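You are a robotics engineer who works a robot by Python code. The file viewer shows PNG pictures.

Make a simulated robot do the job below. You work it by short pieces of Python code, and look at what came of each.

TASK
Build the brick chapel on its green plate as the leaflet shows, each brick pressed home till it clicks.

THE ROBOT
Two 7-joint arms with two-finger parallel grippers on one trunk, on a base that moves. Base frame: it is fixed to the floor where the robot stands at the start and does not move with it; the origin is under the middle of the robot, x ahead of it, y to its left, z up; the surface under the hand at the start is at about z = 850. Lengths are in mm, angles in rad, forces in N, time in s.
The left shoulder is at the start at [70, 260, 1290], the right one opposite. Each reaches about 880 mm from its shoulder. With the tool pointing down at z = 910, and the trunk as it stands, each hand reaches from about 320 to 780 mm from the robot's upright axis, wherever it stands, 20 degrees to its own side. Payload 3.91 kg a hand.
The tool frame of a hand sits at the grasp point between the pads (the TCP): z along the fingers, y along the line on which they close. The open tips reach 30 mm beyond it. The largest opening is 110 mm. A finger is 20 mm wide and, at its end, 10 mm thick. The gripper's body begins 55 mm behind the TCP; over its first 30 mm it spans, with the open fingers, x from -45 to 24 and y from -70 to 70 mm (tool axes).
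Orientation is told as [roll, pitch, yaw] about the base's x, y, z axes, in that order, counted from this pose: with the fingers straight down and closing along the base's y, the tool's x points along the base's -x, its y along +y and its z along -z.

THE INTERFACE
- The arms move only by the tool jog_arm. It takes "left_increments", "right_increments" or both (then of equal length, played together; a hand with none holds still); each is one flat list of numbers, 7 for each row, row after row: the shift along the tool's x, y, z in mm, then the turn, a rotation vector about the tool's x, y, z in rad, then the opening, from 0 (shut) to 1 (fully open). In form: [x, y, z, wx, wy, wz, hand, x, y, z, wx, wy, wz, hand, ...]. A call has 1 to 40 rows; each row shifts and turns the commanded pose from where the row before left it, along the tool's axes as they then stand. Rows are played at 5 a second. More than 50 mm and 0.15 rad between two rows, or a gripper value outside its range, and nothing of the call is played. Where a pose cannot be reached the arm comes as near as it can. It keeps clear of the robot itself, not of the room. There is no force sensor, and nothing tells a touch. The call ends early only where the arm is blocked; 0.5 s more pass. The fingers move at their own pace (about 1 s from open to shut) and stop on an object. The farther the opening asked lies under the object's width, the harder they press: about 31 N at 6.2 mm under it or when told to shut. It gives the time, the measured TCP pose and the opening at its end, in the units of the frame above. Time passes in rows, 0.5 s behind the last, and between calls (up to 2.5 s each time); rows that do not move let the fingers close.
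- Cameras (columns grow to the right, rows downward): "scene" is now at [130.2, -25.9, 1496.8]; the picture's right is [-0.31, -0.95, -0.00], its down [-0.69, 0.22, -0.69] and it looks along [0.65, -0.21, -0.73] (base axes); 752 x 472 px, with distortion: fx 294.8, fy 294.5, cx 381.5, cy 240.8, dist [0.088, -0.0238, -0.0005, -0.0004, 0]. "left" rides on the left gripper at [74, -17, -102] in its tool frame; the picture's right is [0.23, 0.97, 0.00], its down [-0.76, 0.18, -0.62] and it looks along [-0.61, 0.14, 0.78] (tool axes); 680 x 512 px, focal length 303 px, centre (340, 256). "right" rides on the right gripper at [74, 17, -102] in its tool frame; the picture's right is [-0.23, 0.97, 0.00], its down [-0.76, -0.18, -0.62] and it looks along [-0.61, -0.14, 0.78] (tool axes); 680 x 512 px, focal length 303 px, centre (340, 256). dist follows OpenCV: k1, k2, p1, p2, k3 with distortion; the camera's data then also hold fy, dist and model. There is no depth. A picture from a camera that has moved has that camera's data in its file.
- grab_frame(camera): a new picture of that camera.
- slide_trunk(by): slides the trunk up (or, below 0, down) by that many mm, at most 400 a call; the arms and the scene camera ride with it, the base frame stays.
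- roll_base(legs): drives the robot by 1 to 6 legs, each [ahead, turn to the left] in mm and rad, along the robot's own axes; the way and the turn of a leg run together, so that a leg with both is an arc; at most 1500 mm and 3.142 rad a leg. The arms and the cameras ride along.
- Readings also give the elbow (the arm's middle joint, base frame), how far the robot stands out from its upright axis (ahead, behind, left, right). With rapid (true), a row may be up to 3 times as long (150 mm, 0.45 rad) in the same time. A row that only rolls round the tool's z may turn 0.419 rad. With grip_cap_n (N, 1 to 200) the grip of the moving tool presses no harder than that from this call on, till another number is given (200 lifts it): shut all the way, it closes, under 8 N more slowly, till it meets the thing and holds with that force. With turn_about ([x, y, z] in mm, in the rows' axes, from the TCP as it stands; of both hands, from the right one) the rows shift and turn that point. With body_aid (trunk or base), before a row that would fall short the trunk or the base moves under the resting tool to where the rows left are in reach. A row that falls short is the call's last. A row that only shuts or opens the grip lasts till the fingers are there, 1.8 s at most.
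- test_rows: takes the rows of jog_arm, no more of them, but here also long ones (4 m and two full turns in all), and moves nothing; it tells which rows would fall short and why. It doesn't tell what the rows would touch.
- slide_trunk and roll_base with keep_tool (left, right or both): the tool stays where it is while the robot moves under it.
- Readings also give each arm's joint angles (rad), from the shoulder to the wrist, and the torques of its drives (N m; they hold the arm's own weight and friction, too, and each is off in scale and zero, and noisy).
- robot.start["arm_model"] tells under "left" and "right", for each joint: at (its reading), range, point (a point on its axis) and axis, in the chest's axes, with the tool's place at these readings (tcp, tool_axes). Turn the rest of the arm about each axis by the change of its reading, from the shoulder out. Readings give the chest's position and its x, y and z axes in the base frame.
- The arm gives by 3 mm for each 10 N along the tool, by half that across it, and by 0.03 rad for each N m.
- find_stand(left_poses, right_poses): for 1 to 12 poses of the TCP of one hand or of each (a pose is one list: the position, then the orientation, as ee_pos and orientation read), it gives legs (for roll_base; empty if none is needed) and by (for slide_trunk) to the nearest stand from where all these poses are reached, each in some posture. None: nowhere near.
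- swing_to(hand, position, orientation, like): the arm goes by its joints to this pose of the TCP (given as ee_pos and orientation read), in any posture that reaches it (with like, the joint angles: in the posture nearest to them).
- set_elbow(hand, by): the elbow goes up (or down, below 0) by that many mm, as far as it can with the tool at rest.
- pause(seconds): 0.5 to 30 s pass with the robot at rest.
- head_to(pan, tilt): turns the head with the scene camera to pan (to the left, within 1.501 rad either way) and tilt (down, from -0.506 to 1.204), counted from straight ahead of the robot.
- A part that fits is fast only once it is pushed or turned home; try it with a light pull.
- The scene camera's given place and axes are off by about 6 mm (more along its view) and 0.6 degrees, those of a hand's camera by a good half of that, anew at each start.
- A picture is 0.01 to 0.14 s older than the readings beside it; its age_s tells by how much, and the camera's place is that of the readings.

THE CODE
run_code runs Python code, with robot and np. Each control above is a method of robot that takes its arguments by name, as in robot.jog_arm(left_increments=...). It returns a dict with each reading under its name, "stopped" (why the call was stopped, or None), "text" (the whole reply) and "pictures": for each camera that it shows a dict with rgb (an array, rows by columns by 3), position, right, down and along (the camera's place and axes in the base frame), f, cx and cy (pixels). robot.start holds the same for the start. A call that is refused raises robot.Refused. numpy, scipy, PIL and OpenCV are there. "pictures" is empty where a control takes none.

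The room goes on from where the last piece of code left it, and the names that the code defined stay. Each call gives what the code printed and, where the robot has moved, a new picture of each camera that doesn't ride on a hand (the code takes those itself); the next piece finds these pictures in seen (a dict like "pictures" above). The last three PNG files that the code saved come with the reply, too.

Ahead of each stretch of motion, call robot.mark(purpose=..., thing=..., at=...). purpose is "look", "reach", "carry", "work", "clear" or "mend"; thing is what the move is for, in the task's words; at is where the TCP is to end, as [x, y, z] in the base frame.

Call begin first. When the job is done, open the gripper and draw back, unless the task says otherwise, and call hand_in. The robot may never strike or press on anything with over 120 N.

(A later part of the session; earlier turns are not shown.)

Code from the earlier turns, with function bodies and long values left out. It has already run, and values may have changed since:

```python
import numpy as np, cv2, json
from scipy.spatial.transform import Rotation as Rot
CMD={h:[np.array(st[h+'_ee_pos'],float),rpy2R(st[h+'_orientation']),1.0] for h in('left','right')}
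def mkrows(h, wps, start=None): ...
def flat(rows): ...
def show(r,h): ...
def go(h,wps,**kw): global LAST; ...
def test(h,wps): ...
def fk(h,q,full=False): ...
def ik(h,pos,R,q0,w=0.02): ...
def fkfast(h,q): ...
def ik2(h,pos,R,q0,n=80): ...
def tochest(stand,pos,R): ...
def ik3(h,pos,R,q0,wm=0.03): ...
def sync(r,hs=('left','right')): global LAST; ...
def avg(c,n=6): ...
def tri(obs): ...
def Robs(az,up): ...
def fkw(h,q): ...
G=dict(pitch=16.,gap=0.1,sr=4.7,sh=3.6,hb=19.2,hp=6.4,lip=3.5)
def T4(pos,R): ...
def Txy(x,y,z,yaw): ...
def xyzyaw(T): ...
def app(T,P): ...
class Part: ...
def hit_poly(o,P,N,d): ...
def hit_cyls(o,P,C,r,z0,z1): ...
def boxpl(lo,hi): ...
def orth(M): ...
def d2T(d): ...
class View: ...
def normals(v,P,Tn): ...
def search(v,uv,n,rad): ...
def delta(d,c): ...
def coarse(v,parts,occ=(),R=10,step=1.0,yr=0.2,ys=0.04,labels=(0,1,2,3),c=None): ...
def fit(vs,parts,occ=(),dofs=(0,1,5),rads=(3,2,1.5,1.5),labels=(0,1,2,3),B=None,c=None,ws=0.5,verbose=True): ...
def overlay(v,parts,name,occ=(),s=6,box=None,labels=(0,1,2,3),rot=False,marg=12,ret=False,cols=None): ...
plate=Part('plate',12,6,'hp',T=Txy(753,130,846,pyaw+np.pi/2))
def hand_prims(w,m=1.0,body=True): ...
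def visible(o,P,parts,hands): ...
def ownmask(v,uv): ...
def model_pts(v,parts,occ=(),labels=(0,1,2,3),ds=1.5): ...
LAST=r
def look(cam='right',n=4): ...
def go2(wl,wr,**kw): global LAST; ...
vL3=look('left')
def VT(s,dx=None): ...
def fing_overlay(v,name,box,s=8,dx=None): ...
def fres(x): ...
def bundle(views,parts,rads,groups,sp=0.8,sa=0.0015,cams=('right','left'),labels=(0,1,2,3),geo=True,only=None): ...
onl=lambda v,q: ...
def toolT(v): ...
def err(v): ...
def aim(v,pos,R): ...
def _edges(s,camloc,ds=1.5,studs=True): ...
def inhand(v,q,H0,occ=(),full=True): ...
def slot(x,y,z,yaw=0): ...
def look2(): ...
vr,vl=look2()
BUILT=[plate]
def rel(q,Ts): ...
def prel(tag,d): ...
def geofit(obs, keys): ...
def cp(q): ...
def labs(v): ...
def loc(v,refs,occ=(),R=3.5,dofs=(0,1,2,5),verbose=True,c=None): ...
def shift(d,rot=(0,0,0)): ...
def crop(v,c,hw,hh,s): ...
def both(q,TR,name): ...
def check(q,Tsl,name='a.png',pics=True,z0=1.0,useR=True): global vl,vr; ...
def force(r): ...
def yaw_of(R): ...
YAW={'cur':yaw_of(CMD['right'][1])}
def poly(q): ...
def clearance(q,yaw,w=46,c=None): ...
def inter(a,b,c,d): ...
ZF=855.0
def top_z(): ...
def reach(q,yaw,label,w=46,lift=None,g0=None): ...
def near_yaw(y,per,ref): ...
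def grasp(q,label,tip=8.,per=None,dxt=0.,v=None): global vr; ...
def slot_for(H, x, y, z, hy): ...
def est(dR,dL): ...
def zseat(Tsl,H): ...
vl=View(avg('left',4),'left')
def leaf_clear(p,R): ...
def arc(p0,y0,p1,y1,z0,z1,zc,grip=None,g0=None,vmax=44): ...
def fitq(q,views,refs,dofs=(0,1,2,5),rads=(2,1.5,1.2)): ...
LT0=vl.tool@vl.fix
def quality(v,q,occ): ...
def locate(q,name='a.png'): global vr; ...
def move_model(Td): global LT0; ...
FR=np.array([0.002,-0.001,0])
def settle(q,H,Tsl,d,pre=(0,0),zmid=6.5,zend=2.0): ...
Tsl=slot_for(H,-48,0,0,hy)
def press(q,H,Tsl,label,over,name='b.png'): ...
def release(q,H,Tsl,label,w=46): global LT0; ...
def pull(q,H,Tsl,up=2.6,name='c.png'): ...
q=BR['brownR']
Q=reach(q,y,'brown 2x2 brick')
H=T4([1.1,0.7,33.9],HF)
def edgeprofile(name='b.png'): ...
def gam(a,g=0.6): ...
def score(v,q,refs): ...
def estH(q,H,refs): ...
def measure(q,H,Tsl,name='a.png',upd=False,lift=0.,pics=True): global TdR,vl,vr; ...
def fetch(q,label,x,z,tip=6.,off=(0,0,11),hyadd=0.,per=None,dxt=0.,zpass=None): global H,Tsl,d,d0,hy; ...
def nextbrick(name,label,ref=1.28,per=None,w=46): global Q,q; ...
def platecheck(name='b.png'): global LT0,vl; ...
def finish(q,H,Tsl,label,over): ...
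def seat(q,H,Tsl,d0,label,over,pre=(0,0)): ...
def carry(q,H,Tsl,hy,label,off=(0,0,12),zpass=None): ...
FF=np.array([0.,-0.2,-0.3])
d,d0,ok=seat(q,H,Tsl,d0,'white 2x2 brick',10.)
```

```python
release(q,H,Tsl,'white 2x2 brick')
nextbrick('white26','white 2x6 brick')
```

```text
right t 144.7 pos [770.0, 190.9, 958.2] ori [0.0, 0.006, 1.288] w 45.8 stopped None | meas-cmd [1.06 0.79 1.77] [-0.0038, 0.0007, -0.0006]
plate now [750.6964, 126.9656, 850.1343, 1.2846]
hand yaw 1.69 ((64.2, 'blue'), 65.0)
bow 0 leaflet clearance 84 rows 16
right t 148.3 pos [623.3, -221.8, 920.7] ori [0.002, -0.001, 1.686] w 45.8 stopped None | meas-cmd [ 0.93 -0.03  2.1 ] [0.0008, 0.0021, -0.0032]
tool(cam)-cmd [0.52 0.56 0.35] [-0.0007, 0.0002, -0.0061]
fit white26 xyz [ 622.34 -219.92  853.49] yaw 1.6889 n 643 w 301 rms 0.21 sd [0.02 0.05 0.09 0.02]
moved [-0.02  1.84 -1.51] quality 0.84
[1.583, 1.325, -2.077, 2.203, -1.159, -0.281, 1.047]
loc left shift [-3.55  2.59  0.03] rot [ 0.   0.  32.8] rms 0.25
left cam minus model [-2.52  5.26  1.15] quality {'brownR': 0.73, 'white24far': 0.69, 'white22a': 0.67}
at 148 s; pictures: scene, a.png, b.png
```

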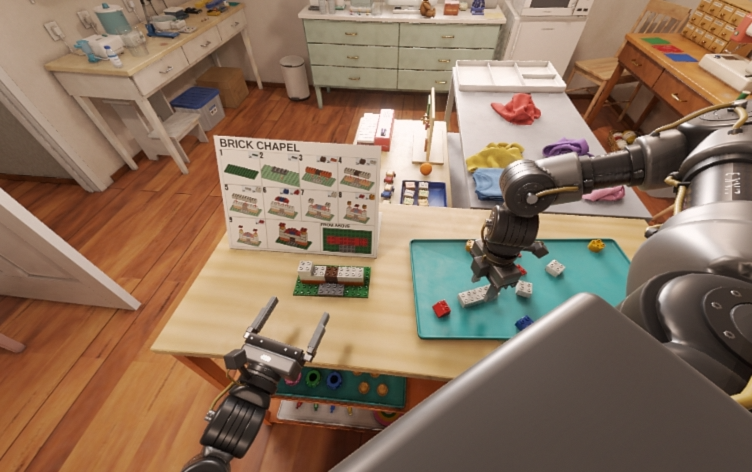

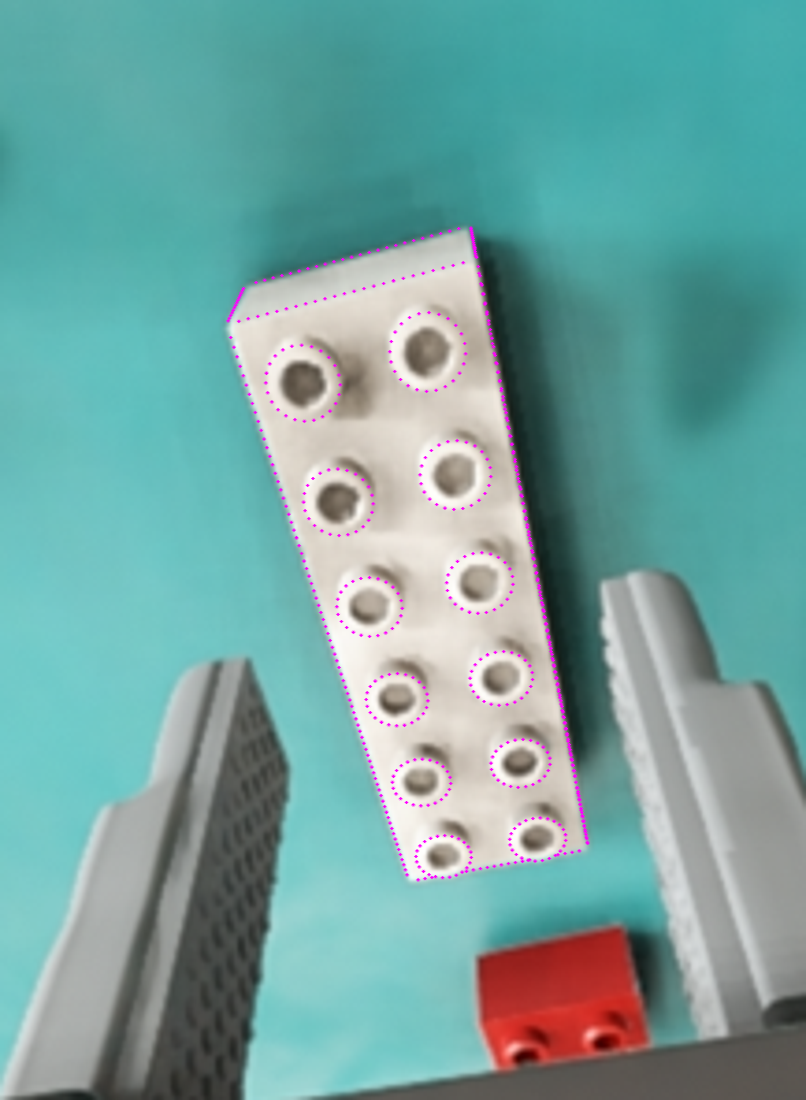

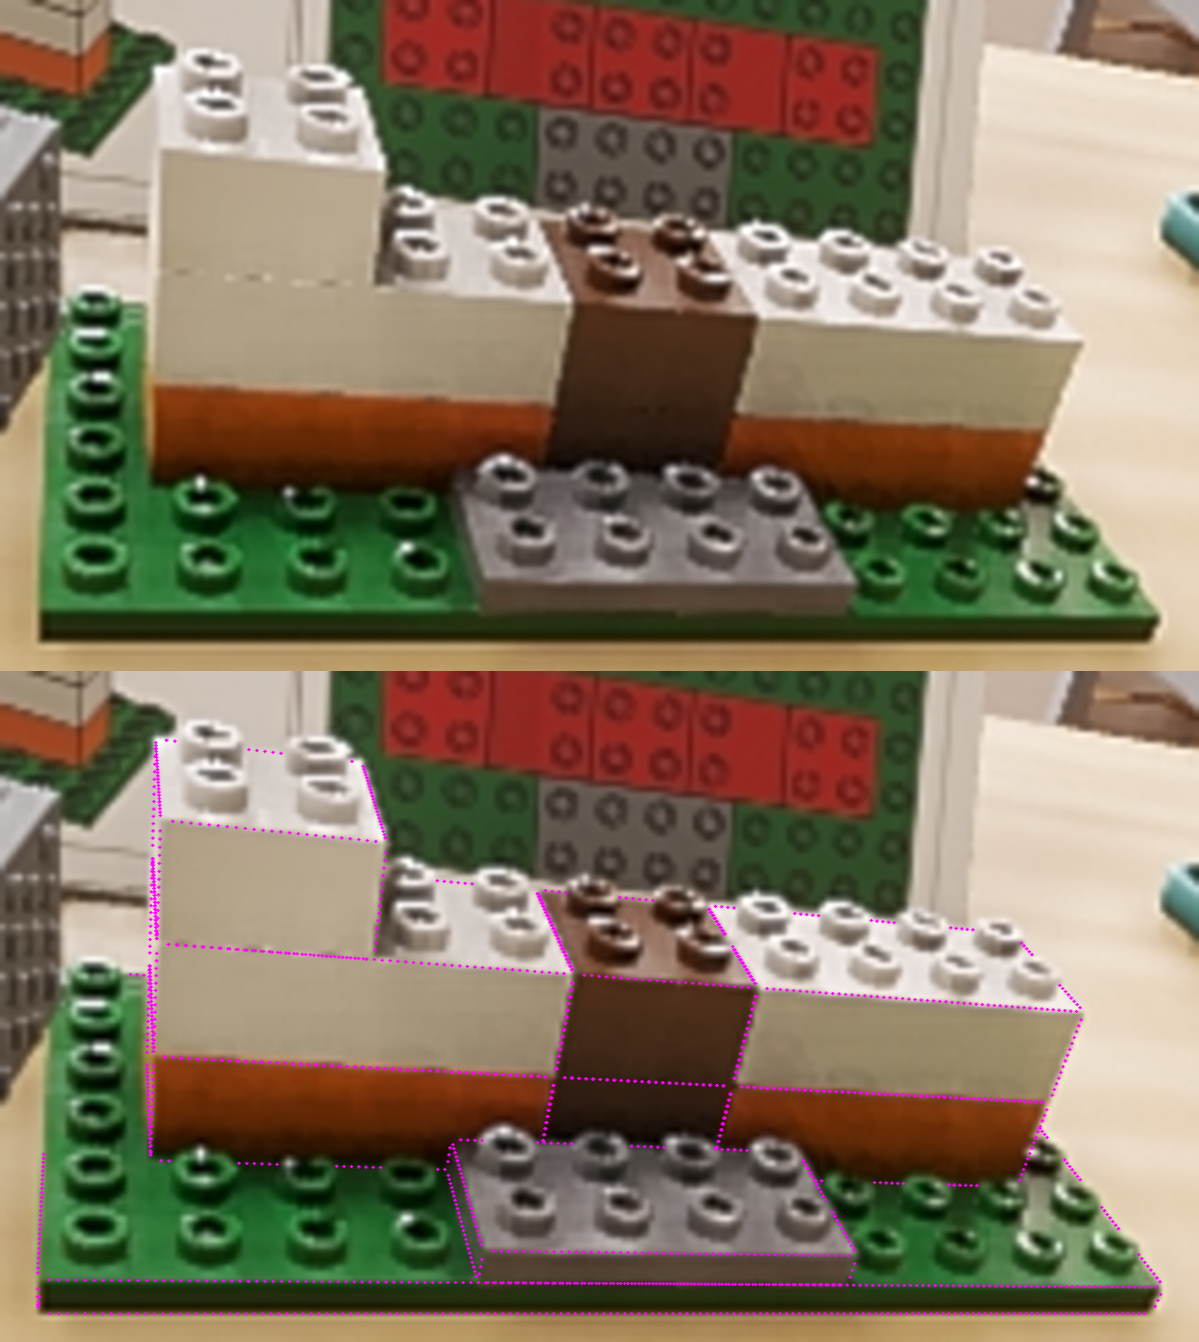

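```python
def track(force=False):
    Td=vl.tool@vL3.fix@np.linalg.inv(LT0); c=plate.T[:3,3].copy()
    dp=(app(Td,c)-c-LBASE)*[1,1,0]; dy=Rot.from_matrix(Td[:3,:3]).as_rotvec()[2]-LYB
    print('plate off model',dp,'%.4f'%dy)
    if force or np.linalg.norm(dp)>1.8 or abs(dy)>0.008: move_model(delta(np.r_[dp,0,0,dy],c)); print('model moved to',xyzyaw(plate.T).round(3).tolist())
LBASE=np.array([0.4,1.5,0.4]); 
Td=vl.tool@vL3.fix@np.linalg.inv(LT0); print(Rot.from_matrix(Td[:3,:3]).as_rotvec()*1000)
LYB=0.0
track()
_pc2=platecheck
def platecheck(name='b.png'):
    _pc2(name); track()
assert Q>0.55
fetch(q,'white 2x6 brick',0,38.4,tip=8.,off=(-5,0,11)); print(LAST['right_joint angles'])
```

```text
[-3.7   1.95 34.73]
plate off model [-2.92  3.76  0.  ] 0.0347
model moved to [747.781, 130.723, 850.134, 1.319]
right t 149.9 pos [622.3, -221.3, 892.1] ori [0.001, -0.001, 1.694] w 30.8 stopped None | meas-cmd [ 0.97 -0.76  0.95] [0.0002, 0.0013, -0.001]
tool(cam)-cmd [-0.24  0.02  1.29] [-0.0013, 0.0017, -0.0019]
in hand [-0.62  0.49 37.43] rot [-0.0, -0.0, 0.0041] rms 0.25
loc left shift [ 0.2   0.13 -0.14] rot [0.  0.  0.1] rms 0.24
plate quality 0.76
plate off model [0.01 0.04 0.  ] -0.0002
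bow 0 leaflet clearance 76 rows 15
right t 153.7 pos [748.7, 125.5, 944.0] ori [0.002, -0.004, 1.329] w 30.8 stopped None | meas-cmd [1.84 0.14 0.54] [0.0064, -0.0, 0.0055]
tool(cam)-cmd [ 1.29  0.49 -0.04] [0.0054, 0.002, 0.002]
loc right shift [-1.11 -0.46 -0.11] rot [4.6 2.6 0.4] rms 0.30
loc left shift [-0.17 -0.06  0.13] rot [ 0.  0. -0.] rms 0.26
H grasp [-0.62  0.62 37.43] search [-0.62  0.62 37.43] fit [-0.51  0.62 37.12]
by hand  d(left,front,up) -3.09 -1.57 11.70  rot mrad 0.2 1.2 1.5
both     d(left,front,up) -3.07 -1.62 11.66  rot mrad 0.2 1.2 2.0
plate lift R -0.1 L 0.1 quality plate 0.63 brick R 0.77 L 0.72
[1.604, 0.332, -1.95, 1.511, -1.201, 0.054, 1.773]
at 154 s; pictures: scene, a.png
```

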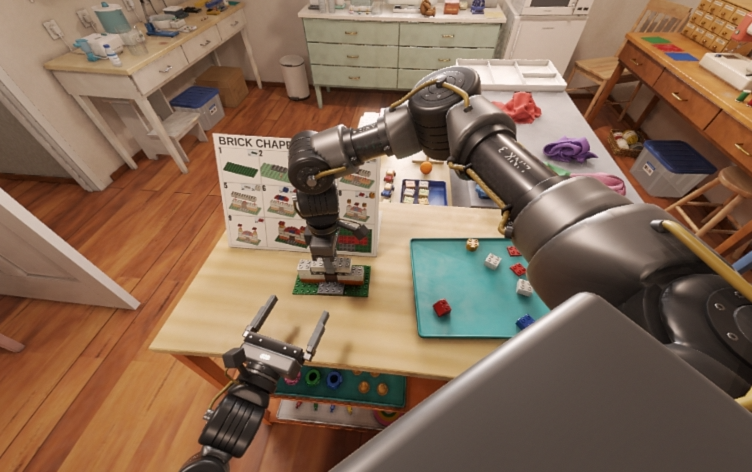

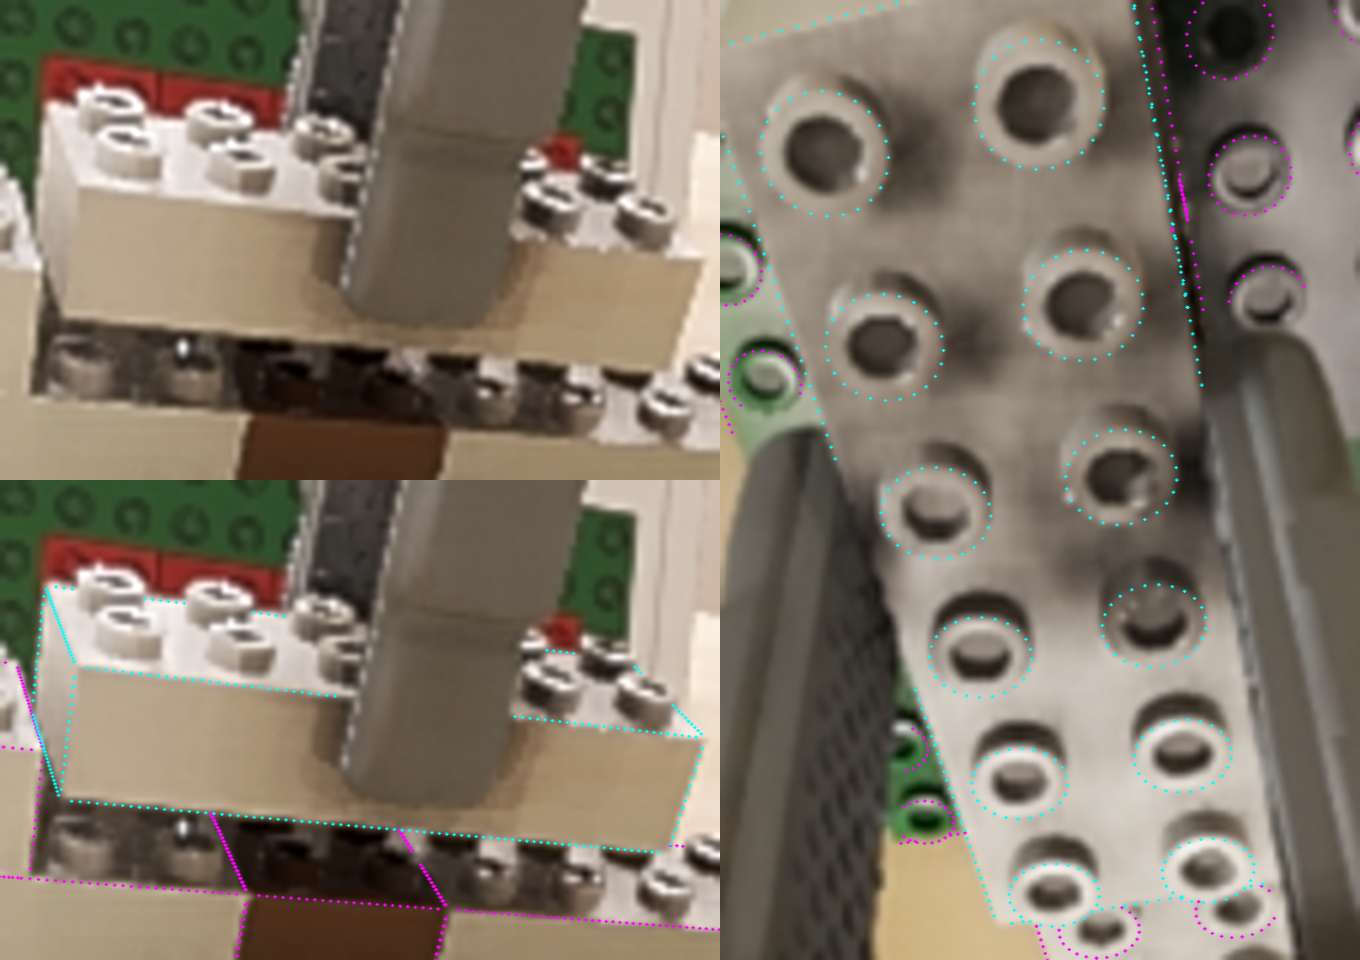

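```python
d,d0,ok=seat(q,H,Tsl,d0,'white 2x6 brick',17.,pre=(-0.5,0)); print(ok)
```

```text
--- above the studs
right t 154.6 pos [747.9, 128.2, 938.0] ori [0.002, -0.004, 1.329] w 30.8 stopped None | meas-cmd [ 1.83 -0.4   0.34] [0.0064, -0.0, 0.0071]
tool(cam)-cmd [-0.3  -0.91  1.43] [0.0042, 0.0007, 0.0022]
loc right shift [-1.75 -1.92  1.24] rot [ 2.7  1.8 -1.9] rms 0.27
loc left shift [-0.2  -0.02  0.14] rot [0.  0.  0.3] rms 0.25
by hand  d(left,front,up) -0.47 0.80 5.99  rot mrad -0.3 0.4 2.7
both     d(left,front,up) -0.54 0.79 6.04  rot mrad -0.3 0.4 2.3
plate lift R 1.2 L 0.1 quality plate 0.65 brick R 0.75 L 0.70
--- onto the studs
right t 155.7 pos [748.7, 129.8, 935.8] ori [0.001, 0.0, 1.321] w 30.8 stopped None | meas-cmd [1.91 1.   1.73] [0.0022, -0.0, -0.0009]
tool(cam)-cmd [0.13 0.22 0.53] [0.0003, 0.0015, 0.0003]
loc right shift [-1.61 -1.17 -0.94] rot [-0.8  3.4 -0.5] rms 0.27
loc left shift [ 0.18  0.18 -0.09] rot [ 0.   0.  -0.1] rms 0.25
by hand  d(left,front,up) 0.02 -0.00 3.68  rot mrad -1.1 0.6 -0.7
both     d(left,front,up) -0.01 -0.03 3.72  rot mrad -1.1 0.7 -1.7
plate lift R -0.9 L -0.1 quality plate 0.59 brick R 0.75 L 0.76
--- press
right t 157.4 pos [747.4, 129.3, 932.3] ori [-0.008, -0.005, 1.319] w 30.8 stopped None | meas-cmd [ 0.61  0.5  17.44] [0.0049, -0.01, -0.0029]
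[6.94, -2.52, 1.17, 0.79] [0.49 0.   0.24]
tool(cam)-cmd [-0.42  1.   16.33] [0.0029, -0.0102, -0.002]
loc right shift [-1.65 -0.36 -0.31] rot [ 0.  -1.4 -0.7] rms 0.28
loc left shift [ 2.48  0.94 -1.45] rot [0.  0.  1.8] rms 0.26
by hand  d(left,front,up) 0.16 -0.13 -0.37  rot mrad -7.4 -2.8 -2.8
both     d(left,front,up) 0.06 -0.12 0.04  rot mrad -7.4 -2.8 -5.5
plate lift R -0.3 L -1.5 quality plate 0.66 brick R 0.67 L 0.68
--- pull
right t 158.7 pos [745.6, 129.5, 935.3] ori [0.001, 0.0, 1.322] w 30.8 stopped None | meas-cmd [-1.19  0.7   0.84] [0.0022, -0.0, 0.0001]
tool(cam)-cmd [-0.76  0.83  1.15] [0.0015, 0.0007, -0.0001]
loc right shift [-2.74 -0.75  2.36] rot [-2.3  7.9  0.3] rms 0.29
loc left shift [-1.36  0.02  1.44] rot [0.  0.  9.2] rms 0.25
by hand  d(left,front,up) 0.21 -0.05 -0.81  rot mrad -5.6 -3.2 -1.9
both     d(left,front,up) 0.01 -0.07 0.05  rot mrad -5.6 -3.2 -3.5
plate lift R 4.6 L 3.6 quality plate 0.64 brick R 0.54 L 0.46
True
at 159 s; pictures: scene, c.png
```

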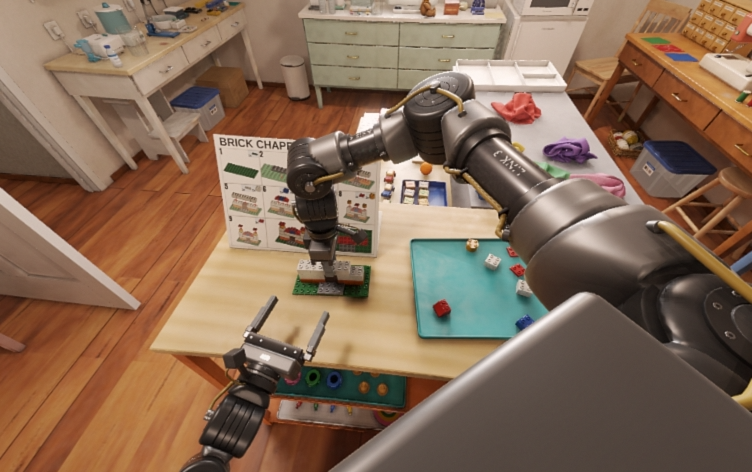

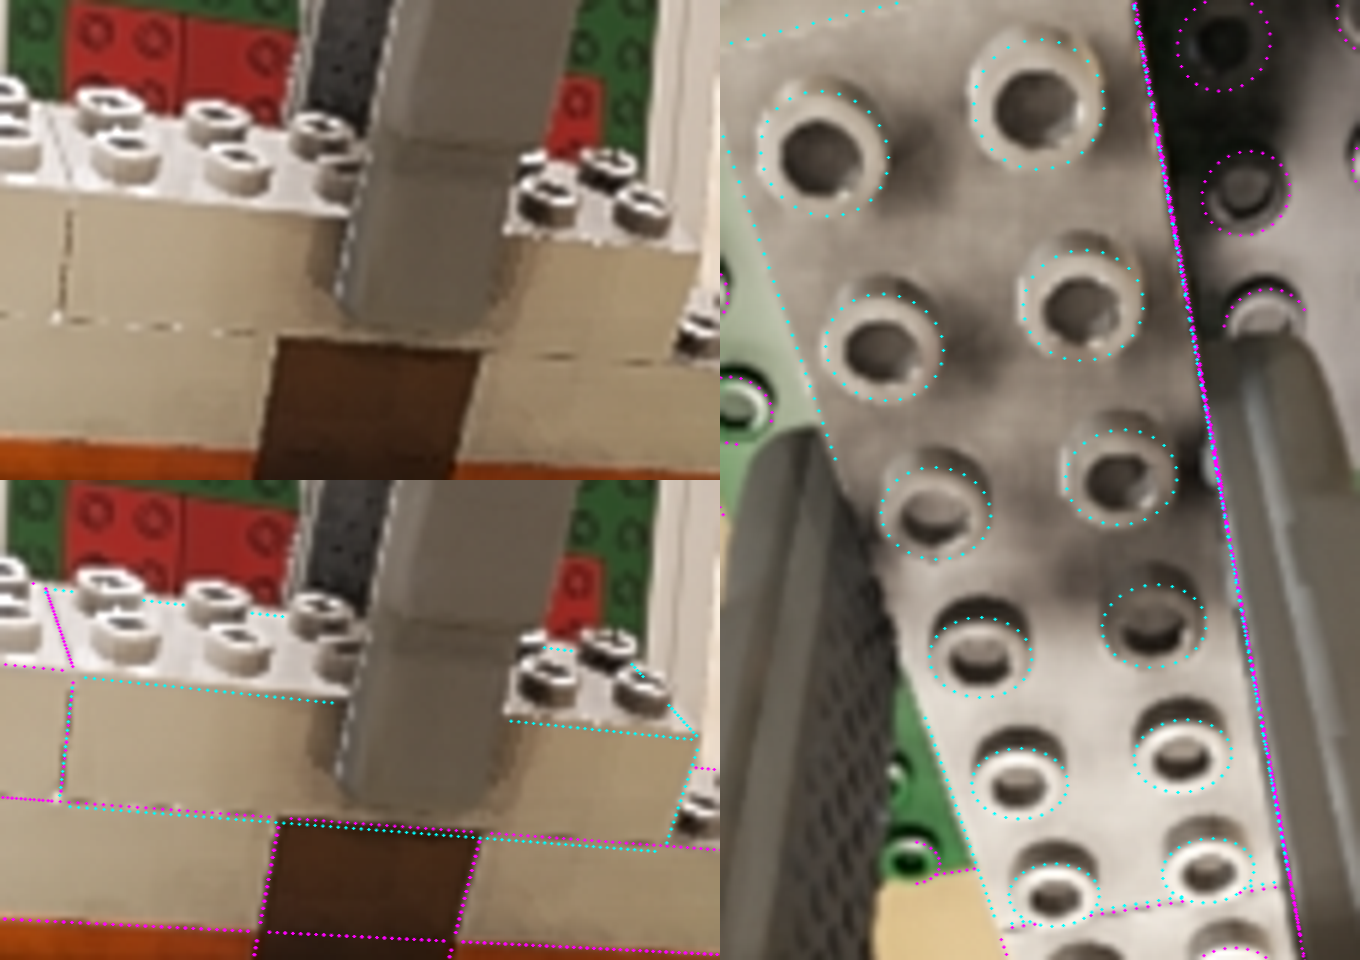

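```python
def release(q,H,Tsl,label,w=46):
    global LT0
    zs=toolT(vr)[2,3]      # tool height with the brick home, from the last picture
    p=CMD['right'][0].copy(); p[2]=zs-1.8
    q.T=Tsl.copy(); BUILT.append(q) if q not in BUILT else None
    up=p.copy(); up[2]=max(q.T[2,3]+q.h+G['sh'],top_z()-12)+30+8
    robot.mark(purpose='clear',thing=label,at=up.tolist())
    r=go('right',[(p,None,None,3),(None,None,w/110,5,1),(up,None,None,14)])
    c=Tsl[:3,3]; dxy=(app(TdR,c)-c)*[0.7,0.7,0]; dy=0.7*(Rot.from_matrix(TdR[:3,:3]).as_rotvec()[2]-0.002)
    Lk=LT0.copy(); move_model(delta(np.r_[dxy,0,0,dy],c.copy())); LT0=Lk
    print('plate now',xyzyaw(plate.T).round(4).tolist())
release(q,H,Tsl,'white 2x6 brick')
nextbrick('white22b','white 2x2 brick',ref=1.0)
```

```text
right t 160.5 pos [747.2, 129.2, 957.8] ori [0.001, 0.0, 1.321] w 46.7 stopped None | meas-cmd [0.41 0.4  1.37] [0.0022, -0.0, -0.0009]
plate now [746.1081, 130.266, 850.1343, 1.3182]
hand yaw 0.74 ((29.4, 'redpA'), 53.8)
bow 0 leaflet clearance 75 rows 16
right t 164.0 pos [711.7, -298.4, 921.7] ori [0.001, 0.004, 0.735] w 46.7 stopped None | meas-cmd [ 1.01 -0.58  3.1 ] [-0.0019, 0.0036, -0.0016]
tool(cam)-cmd [ 0.05 -1.04  1.21] [-0.001, 0.0083, -0.0005]
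fit white22b xyz [ 711.07 -298.69  854.4 ] yaw 0.7342 n 271 w 148 rms 0.21 sd [0.09 0.06 0.21 0.06]
moved [ 0.38 -0.87 -0.6 ] quality 0.90
[1.632, 1.354, -2.066, 1.785, -1.145, -0.073, 1.59]
loc left shift [1.32 0.99 0.25] rot [0. 0. 2.] rms 0.26
left cam minus model [1.86 1.7  1.17] quality {'white24far': 0.64, 'white22a': 0.64, 'white26': 0.66}
plate off model [1.46 0.2  0.  ] 0.0018
at 164 s; pictures: scene, a.png, b.png
```

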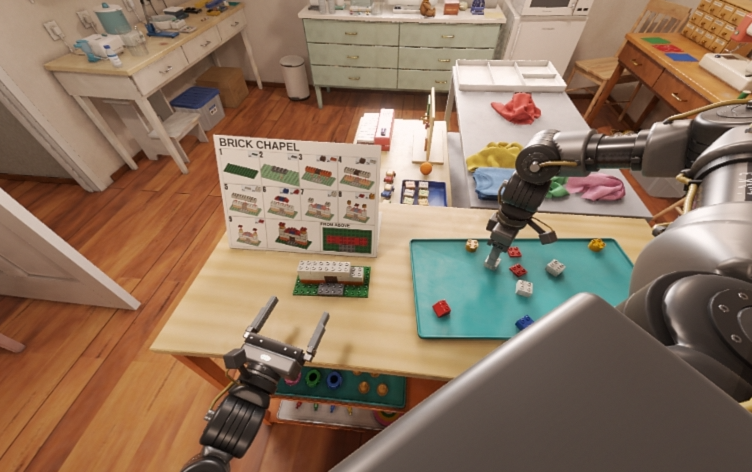

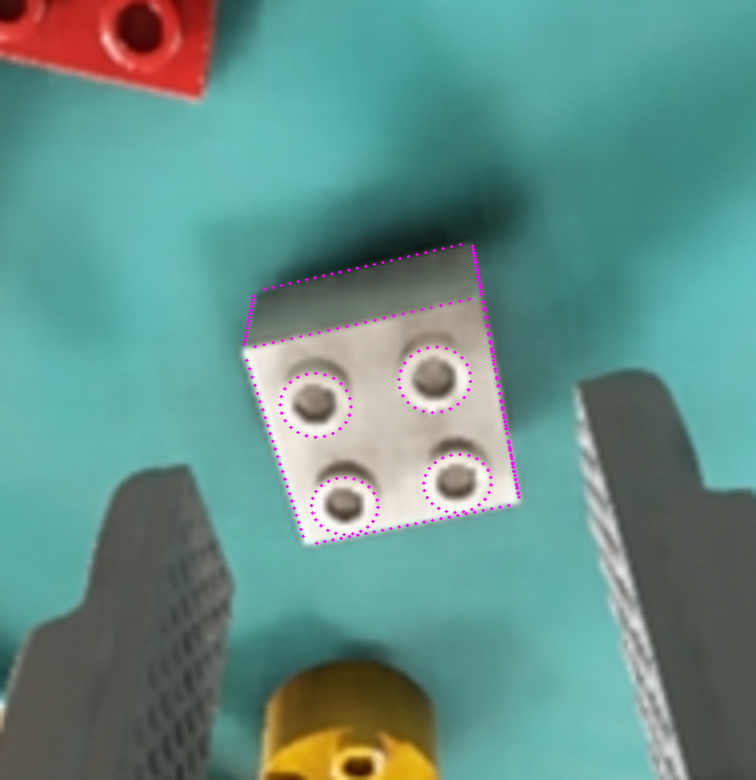

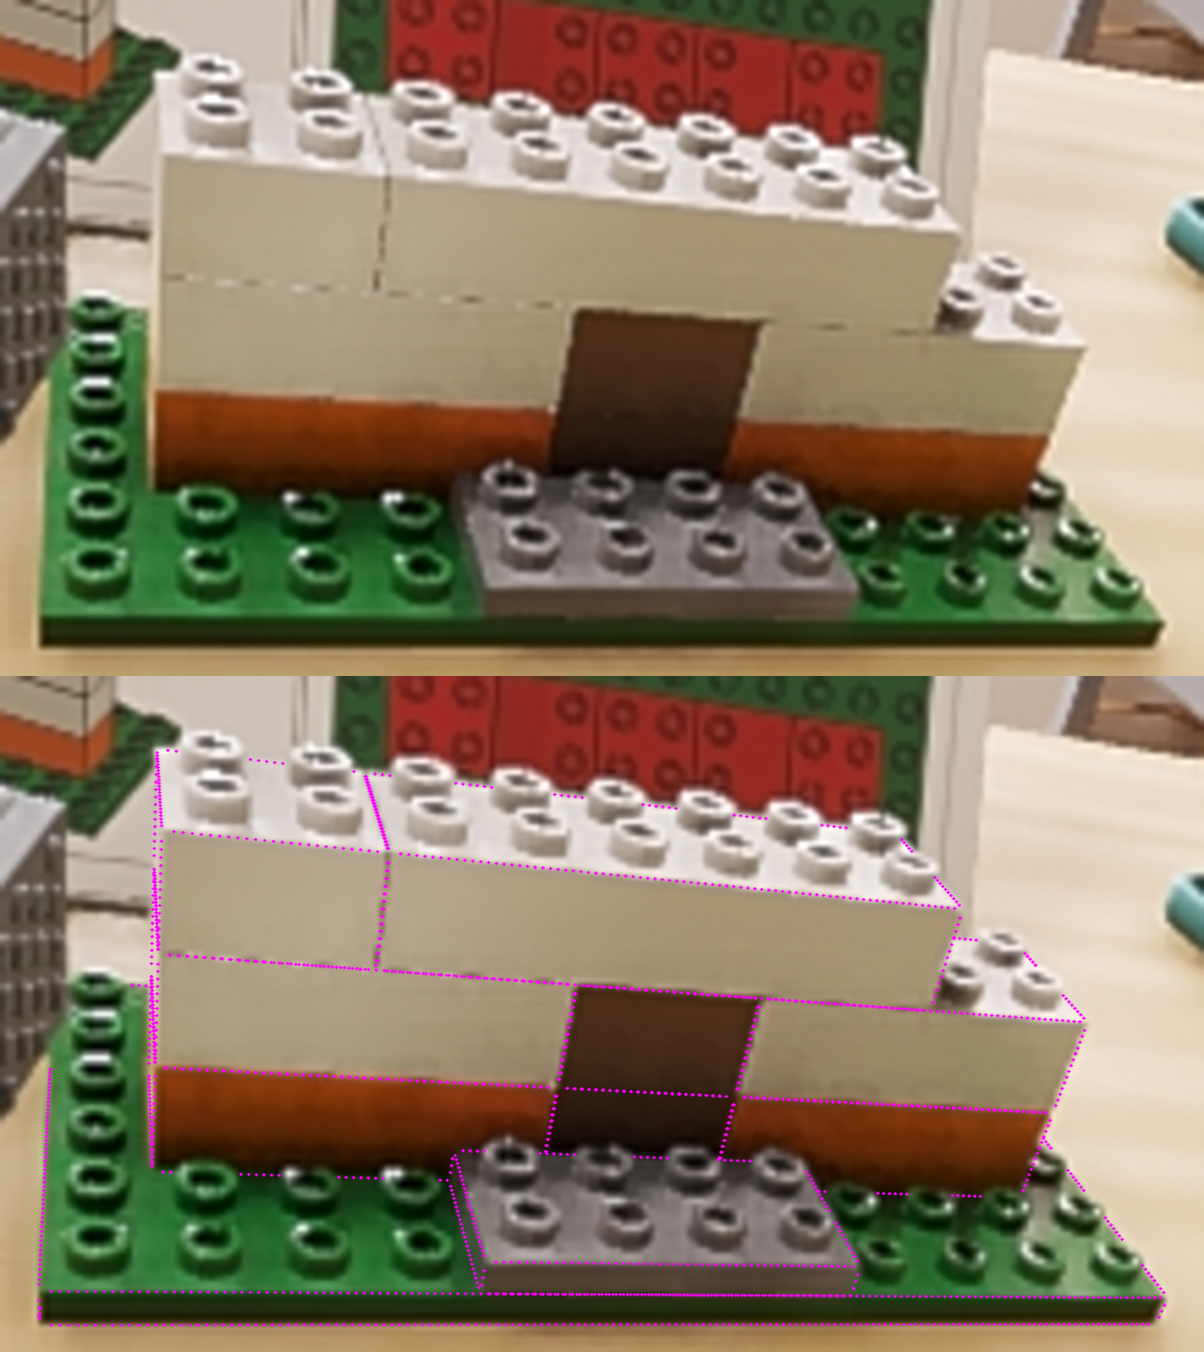

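```python
assert Q>0.55
fetch(q,'white 2x2 brick',-64,38.4,tip=7.5,off=(-5,0,11))
```

```text
right t 165.8 pos [711.1, -297.1, 891.1] ori [-0.005, -0.009, 0.737] w 30.8 stopped None | meas-cmd [0.41 0.18 0.41] [0.0013, -0.0017, 0.0023]
tool(cam)-cmd [ 0.24 -0.4   1.  ] [0.0033, 0.0004, 0.0006]
in hand [ 0.01  0.53 36.8 ] rot [0.0, 0.0, 0.0029] rms 0.26
loc left shift [ 0.12 -0.11 -0.15] rot [0.  0.  0.5] rms 0.26
plate quality 0.78
plate off model [1.44 0.09 0.  ] 0.0023
bow 0 leaflet clearance 75 rows 15
right t 169.5 pos [729.7, 61.8, 945.1] ori [-0.003, -0.003, 1.322] w 30.8 stopped None | meas-cmd [ 0.32 -1.74  2.26] [0.0042, -0.0046, 0.001]
tool(cam)-cmd [-0.38  0.17  1.75] [0.0026, -0.0052, -0.0002]
loc right shift [ 0.24  0.74 -0.06] rot [1.5 3.4 3.2] rms 0.23
loc left shift [-0.31  0.13  0.22] rot [0.  0.  0.6] rms 0.26
H grasp [ 0.01  0.62 36.8 ] search [ 0.01  0.62 36.3 ] fit [-0.08  0.62 36.68]
by hand  d(left,front,up) -5.32 0.89 13.27  rot mrad -7.7 -1.0 -3.4
both     d(left,front,up) -5.43 1.02 13.40  rot mrad -7.7 -1.1 7.9
plate lift R -0.1 L 0.2 quality plate 0.72 brick R 0.73 L 0.55
at 170 s; pictures: scene, a.png
```

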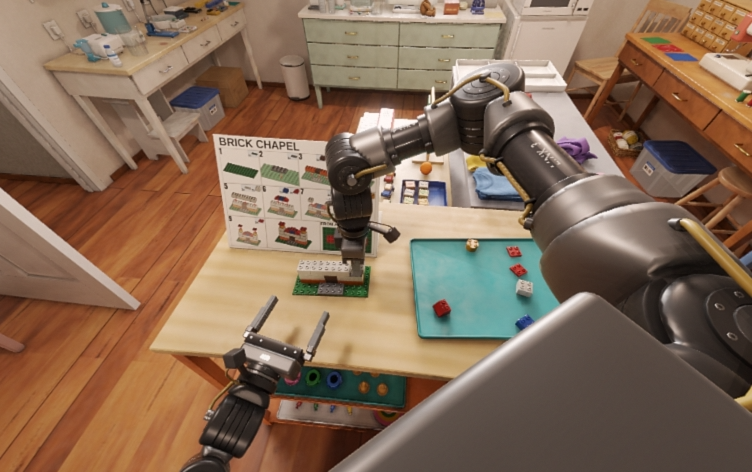

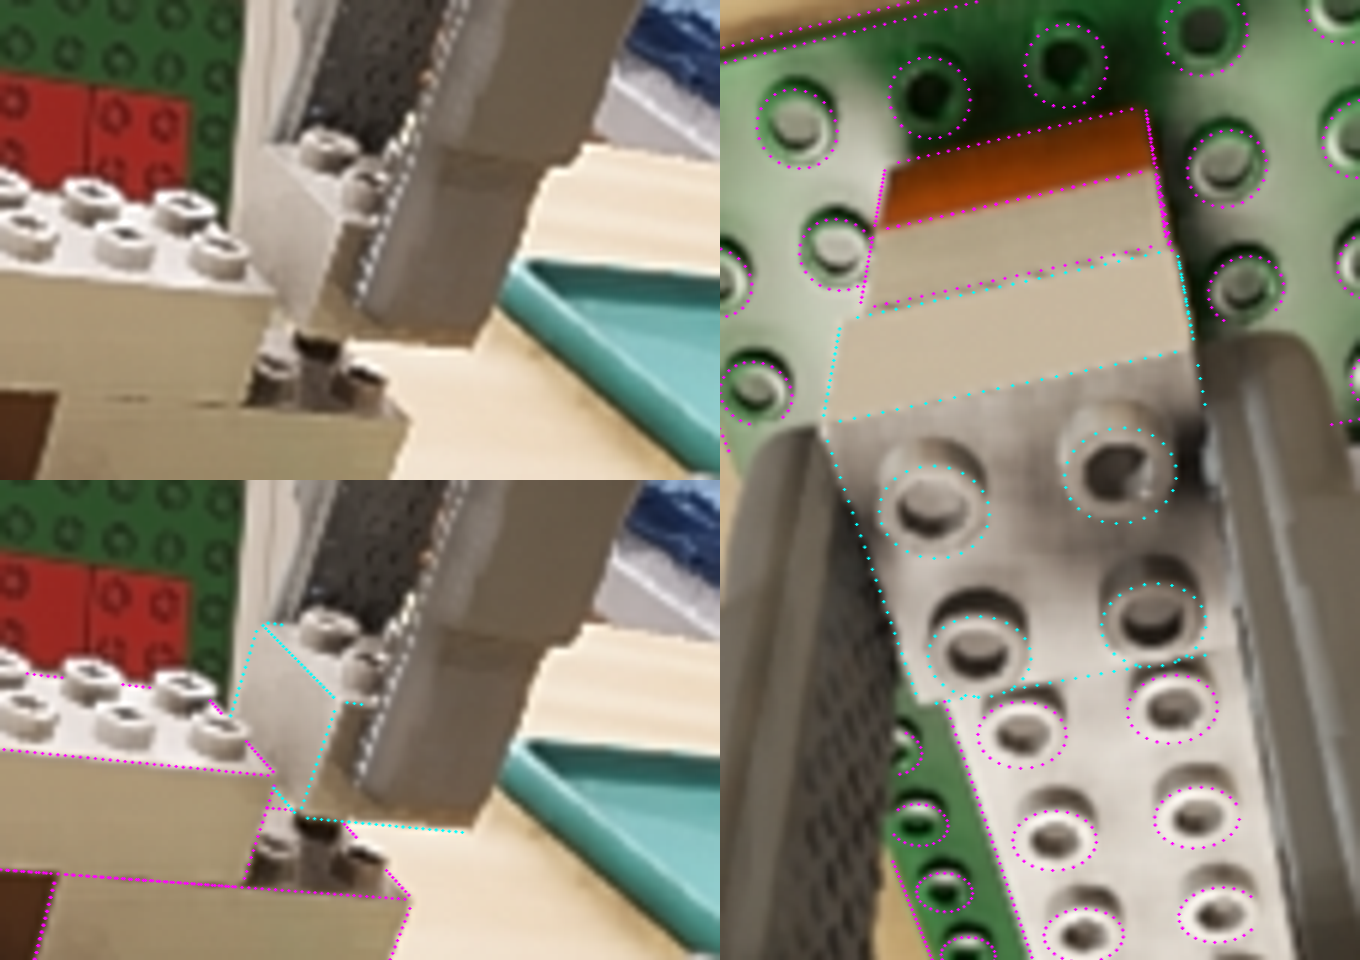

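```python
H[0,3]+=0.2; d0[0]-=0.2
d,d0,ok=seat(q,H,Tsl,d0,'white 2x2 brick',10.,pre=(-0.5,0)); print(ok)
```

```text
--- above the studs
right t 171.0 pos [732.4, 67.1, 937.4] ori [-0.003, -0.002, 1.322] w 30.8 stopped None | meas-cmd [ 0.81 -1.42  1.93] [0.0032, -0.0044, -0.0024]
tool(cam)-cmd [ 0.97 -0.17  2.17] [0.0022, -0.0045, -0.004]
loc right shift [ 1.29  0.58 -0.13] rot [-0.7  5.4  2.7] rms 0.25
loc left shift [-0.    0.02  0.03] rot [0.  0.  0.5] rms 0.26
by hand  d(left,front,up) -0.41 -0.32 6.22  rot mrad -8.4 -3.0 -3.3
both     d(left,front,up) -0.33 -0.35 6.19  rot mrad -8.4 -3.0 -6.0
plate lift R -0.0 L 0.0 quality plate 0.68 brick R 0.76 L 0.74
--- onto the studs
right t 172.1 pos [731.4, 67.6, 933.5] ori [-0.003, -0.002, 1.322] w 30.8 stopped None | meas-cmd [-0.02 -1.3   1.85] [0.0032, -0.0044, -0.0024]
tool(cam)-cmd [-0.67  0.78  3.07] [0.0031, -0.005, -0.0032]
loc right shift [-0.16  1.31  0.07] rot [0.2 4.1 3.7] rms 0.24
loc left shift [ 0.18  0.38 -0.06] rot [0.  0.  0.7] rms 0.26
by hand  d(left,front,up) 0.18 0.16 3.18  rot mrad -7.7 -2.9 -3.5
both     d(left,front,up) 0.22 0.09 3.22  rot mrad -7.7 -2.9 -8.3
plate lift R 0.1 L -0.1 quality plate 0.70 brick R 0.76 L 0.81
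--- press
right t 173.4 pos [730.7, 68.2, 932.0] ori [-0.003, -0.005, 1.322] w 30.8 stopped None | meas-cmd [-0.72 -0.7  10.58] [0.0061, -0.0051, -0.0025]
[13.68, -1.07, 4.4, 0.26] [0.45 0.   0.25]
tool(cam)-cmd [-0.11 -1.26  9.4 ] [0.004, -0.0062, -0.0038]
loc right shift [ 0.45 -0.77 -0.64] rot [0.8 4.4 3.6] rms 0.24
loc left shift [ 1.58  0.44 -0.84] rot [0.  0.  1.1] rms 0.26
by hand  d(left,front,up) 0.28 0.18 0.02  rot mrad -9.1 -3.6 -4.0
both     d(left,front,up) 0.44 0.10 -0.33  rot mrad -9.1 -3.6 -13.0
plate lift R -0.6 L -0.8 quality plate 0.72 brick R 0.68 L 0.63
--- pull
right t 174.3 pos [731.7, 69.0, 934.6] ori [0.004, 0.007, 1.322] w 30.8 stopped None | meas-cmd [0.28 0.1  0.58] [-0.0038, 0.0046, -0.0025]
tool(cam)-cmd [ 0.2  -0.83  0.95] [-0.0029, 0.0048, -0.0029]
loc right shift [-0.14 -1.2   0.27] rot [-13.2  12.2   5.6] rms 0.24
loc left shift [-0.84 -0.12  0.07] rot [ 0.  0. 24.] rms 0.27
by hand  d(left,front,up) 0.30 0.17 0.09  rot mrad -4.1 -9.7 -5.1
both     d(left,front,up) 0.42 0.01 -0.23  rot mrad -4.1 -9.7 -14.2
plate lift R 3.5 L 2.3 quality plate 0.71 brick R 0.68 L 0.62
True
at 174 s; pictures: scene, c.png
```

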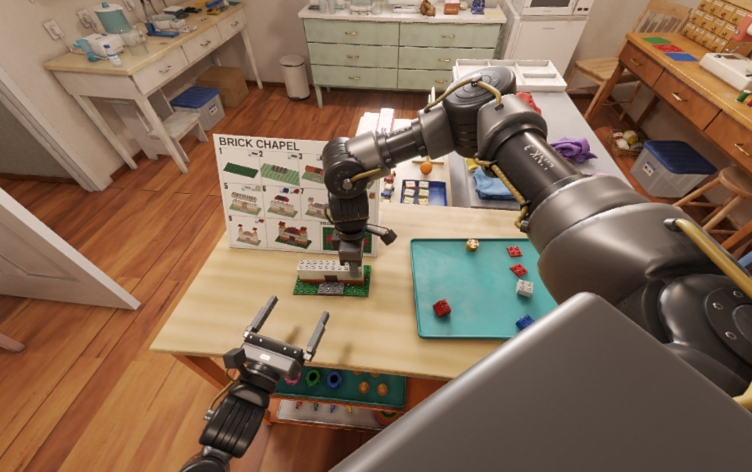

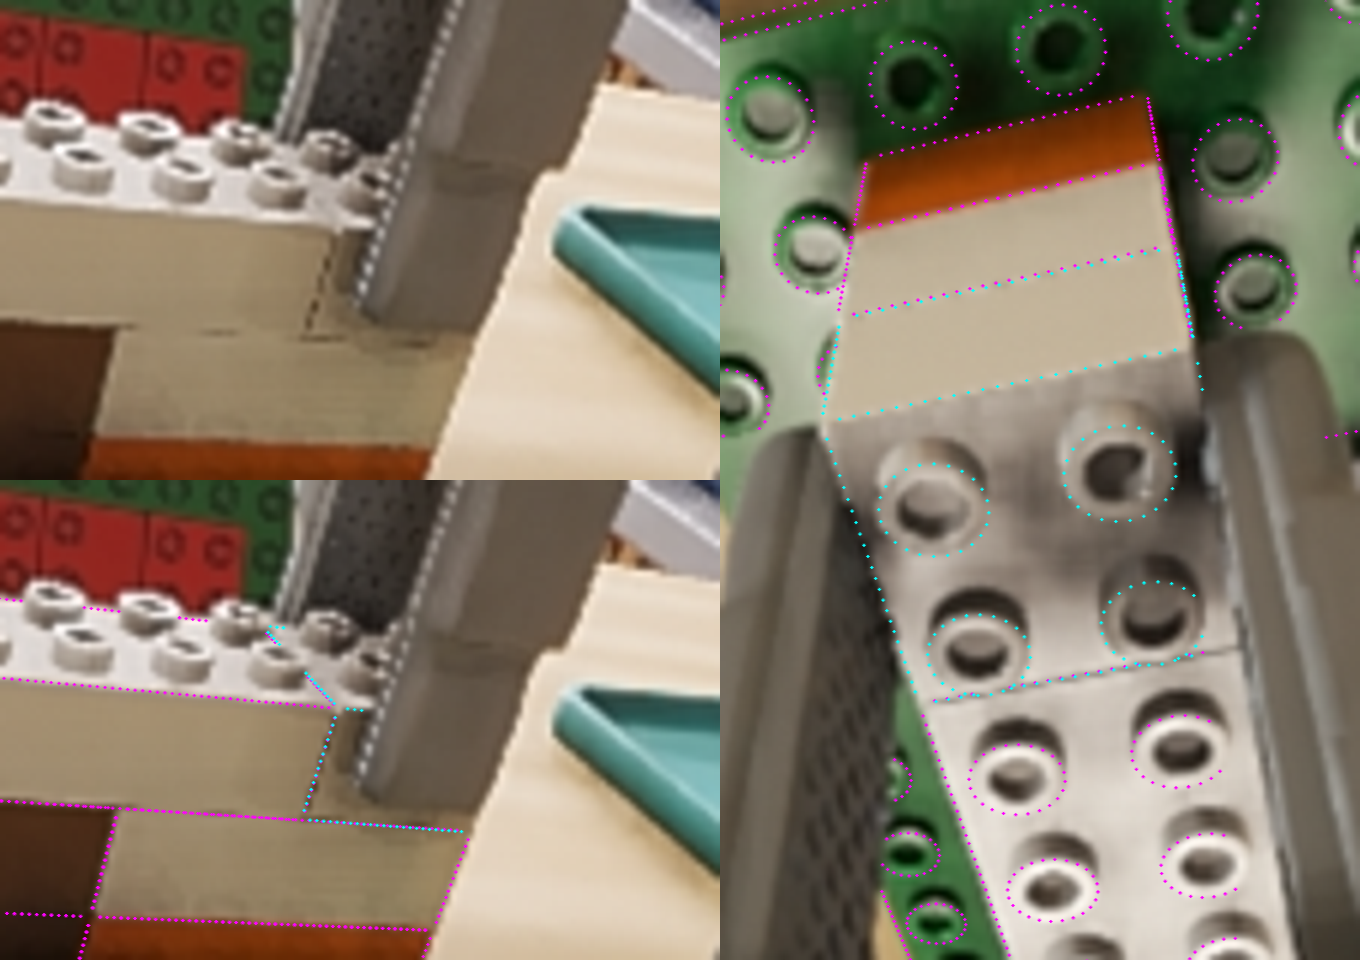

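```python
release(q,H,Tsl,'white 2x2 brick')
nextbrick('slopeL','red slope brick')
```

```text
right t 175.8 pos [731.1, 69.3, 959.2] ori [0.0, 0.001, 1.322] w 46.3 stopped None | meas-cmd [-0.32  0.4   2.77] [0.001, -0.0008, -0.0024]
plate now [746.4789, 129.8205, 850.1343, 1.3207]
hand yaw 1.75 ((99, ''), 27.2)
bow 0 leaflet clearance 91 rows 9
right t 178.1 pos [604.1, -116.6, 921.1] ori [0.0, -0.002, 1.746] w 46.3 stopped None | meas-cmd [-0.69  0.55  2.5 ] [0.002, 0.0003, 0.0009]
tool(cam)-cmd [-1.25  1.73  1.24] [-0.0009, -0.0006, 0.0017]
fit slopeL xyz [ 604.21 -117.49  853.19] yaw 1.7389 n 224 w 113 rms 0.21 sd [0.03 0.11 0.25 0.08]
moved [-0.58 -0.34 -1.81] quality 0.72
[1.569, 0.986, -2.084, 2.325, -1.18, -0.344, 1.438]
loc left shift [-0.19  1.26  0.16] rot [ 0.   0.  -3.3] rms 0.26
left cam minus model [ 1.32  3.84 -0.05] quality {'white22a': 0.72, 'white26': 0.65, 'white22b': 0.63}
plate off model [ 0.92  2.34 -0.  ] -0.0020
model moved to [747.403, 132.157, 850.134, 1.319]
at 178 s; pictures: scene, a.png, b.png
```

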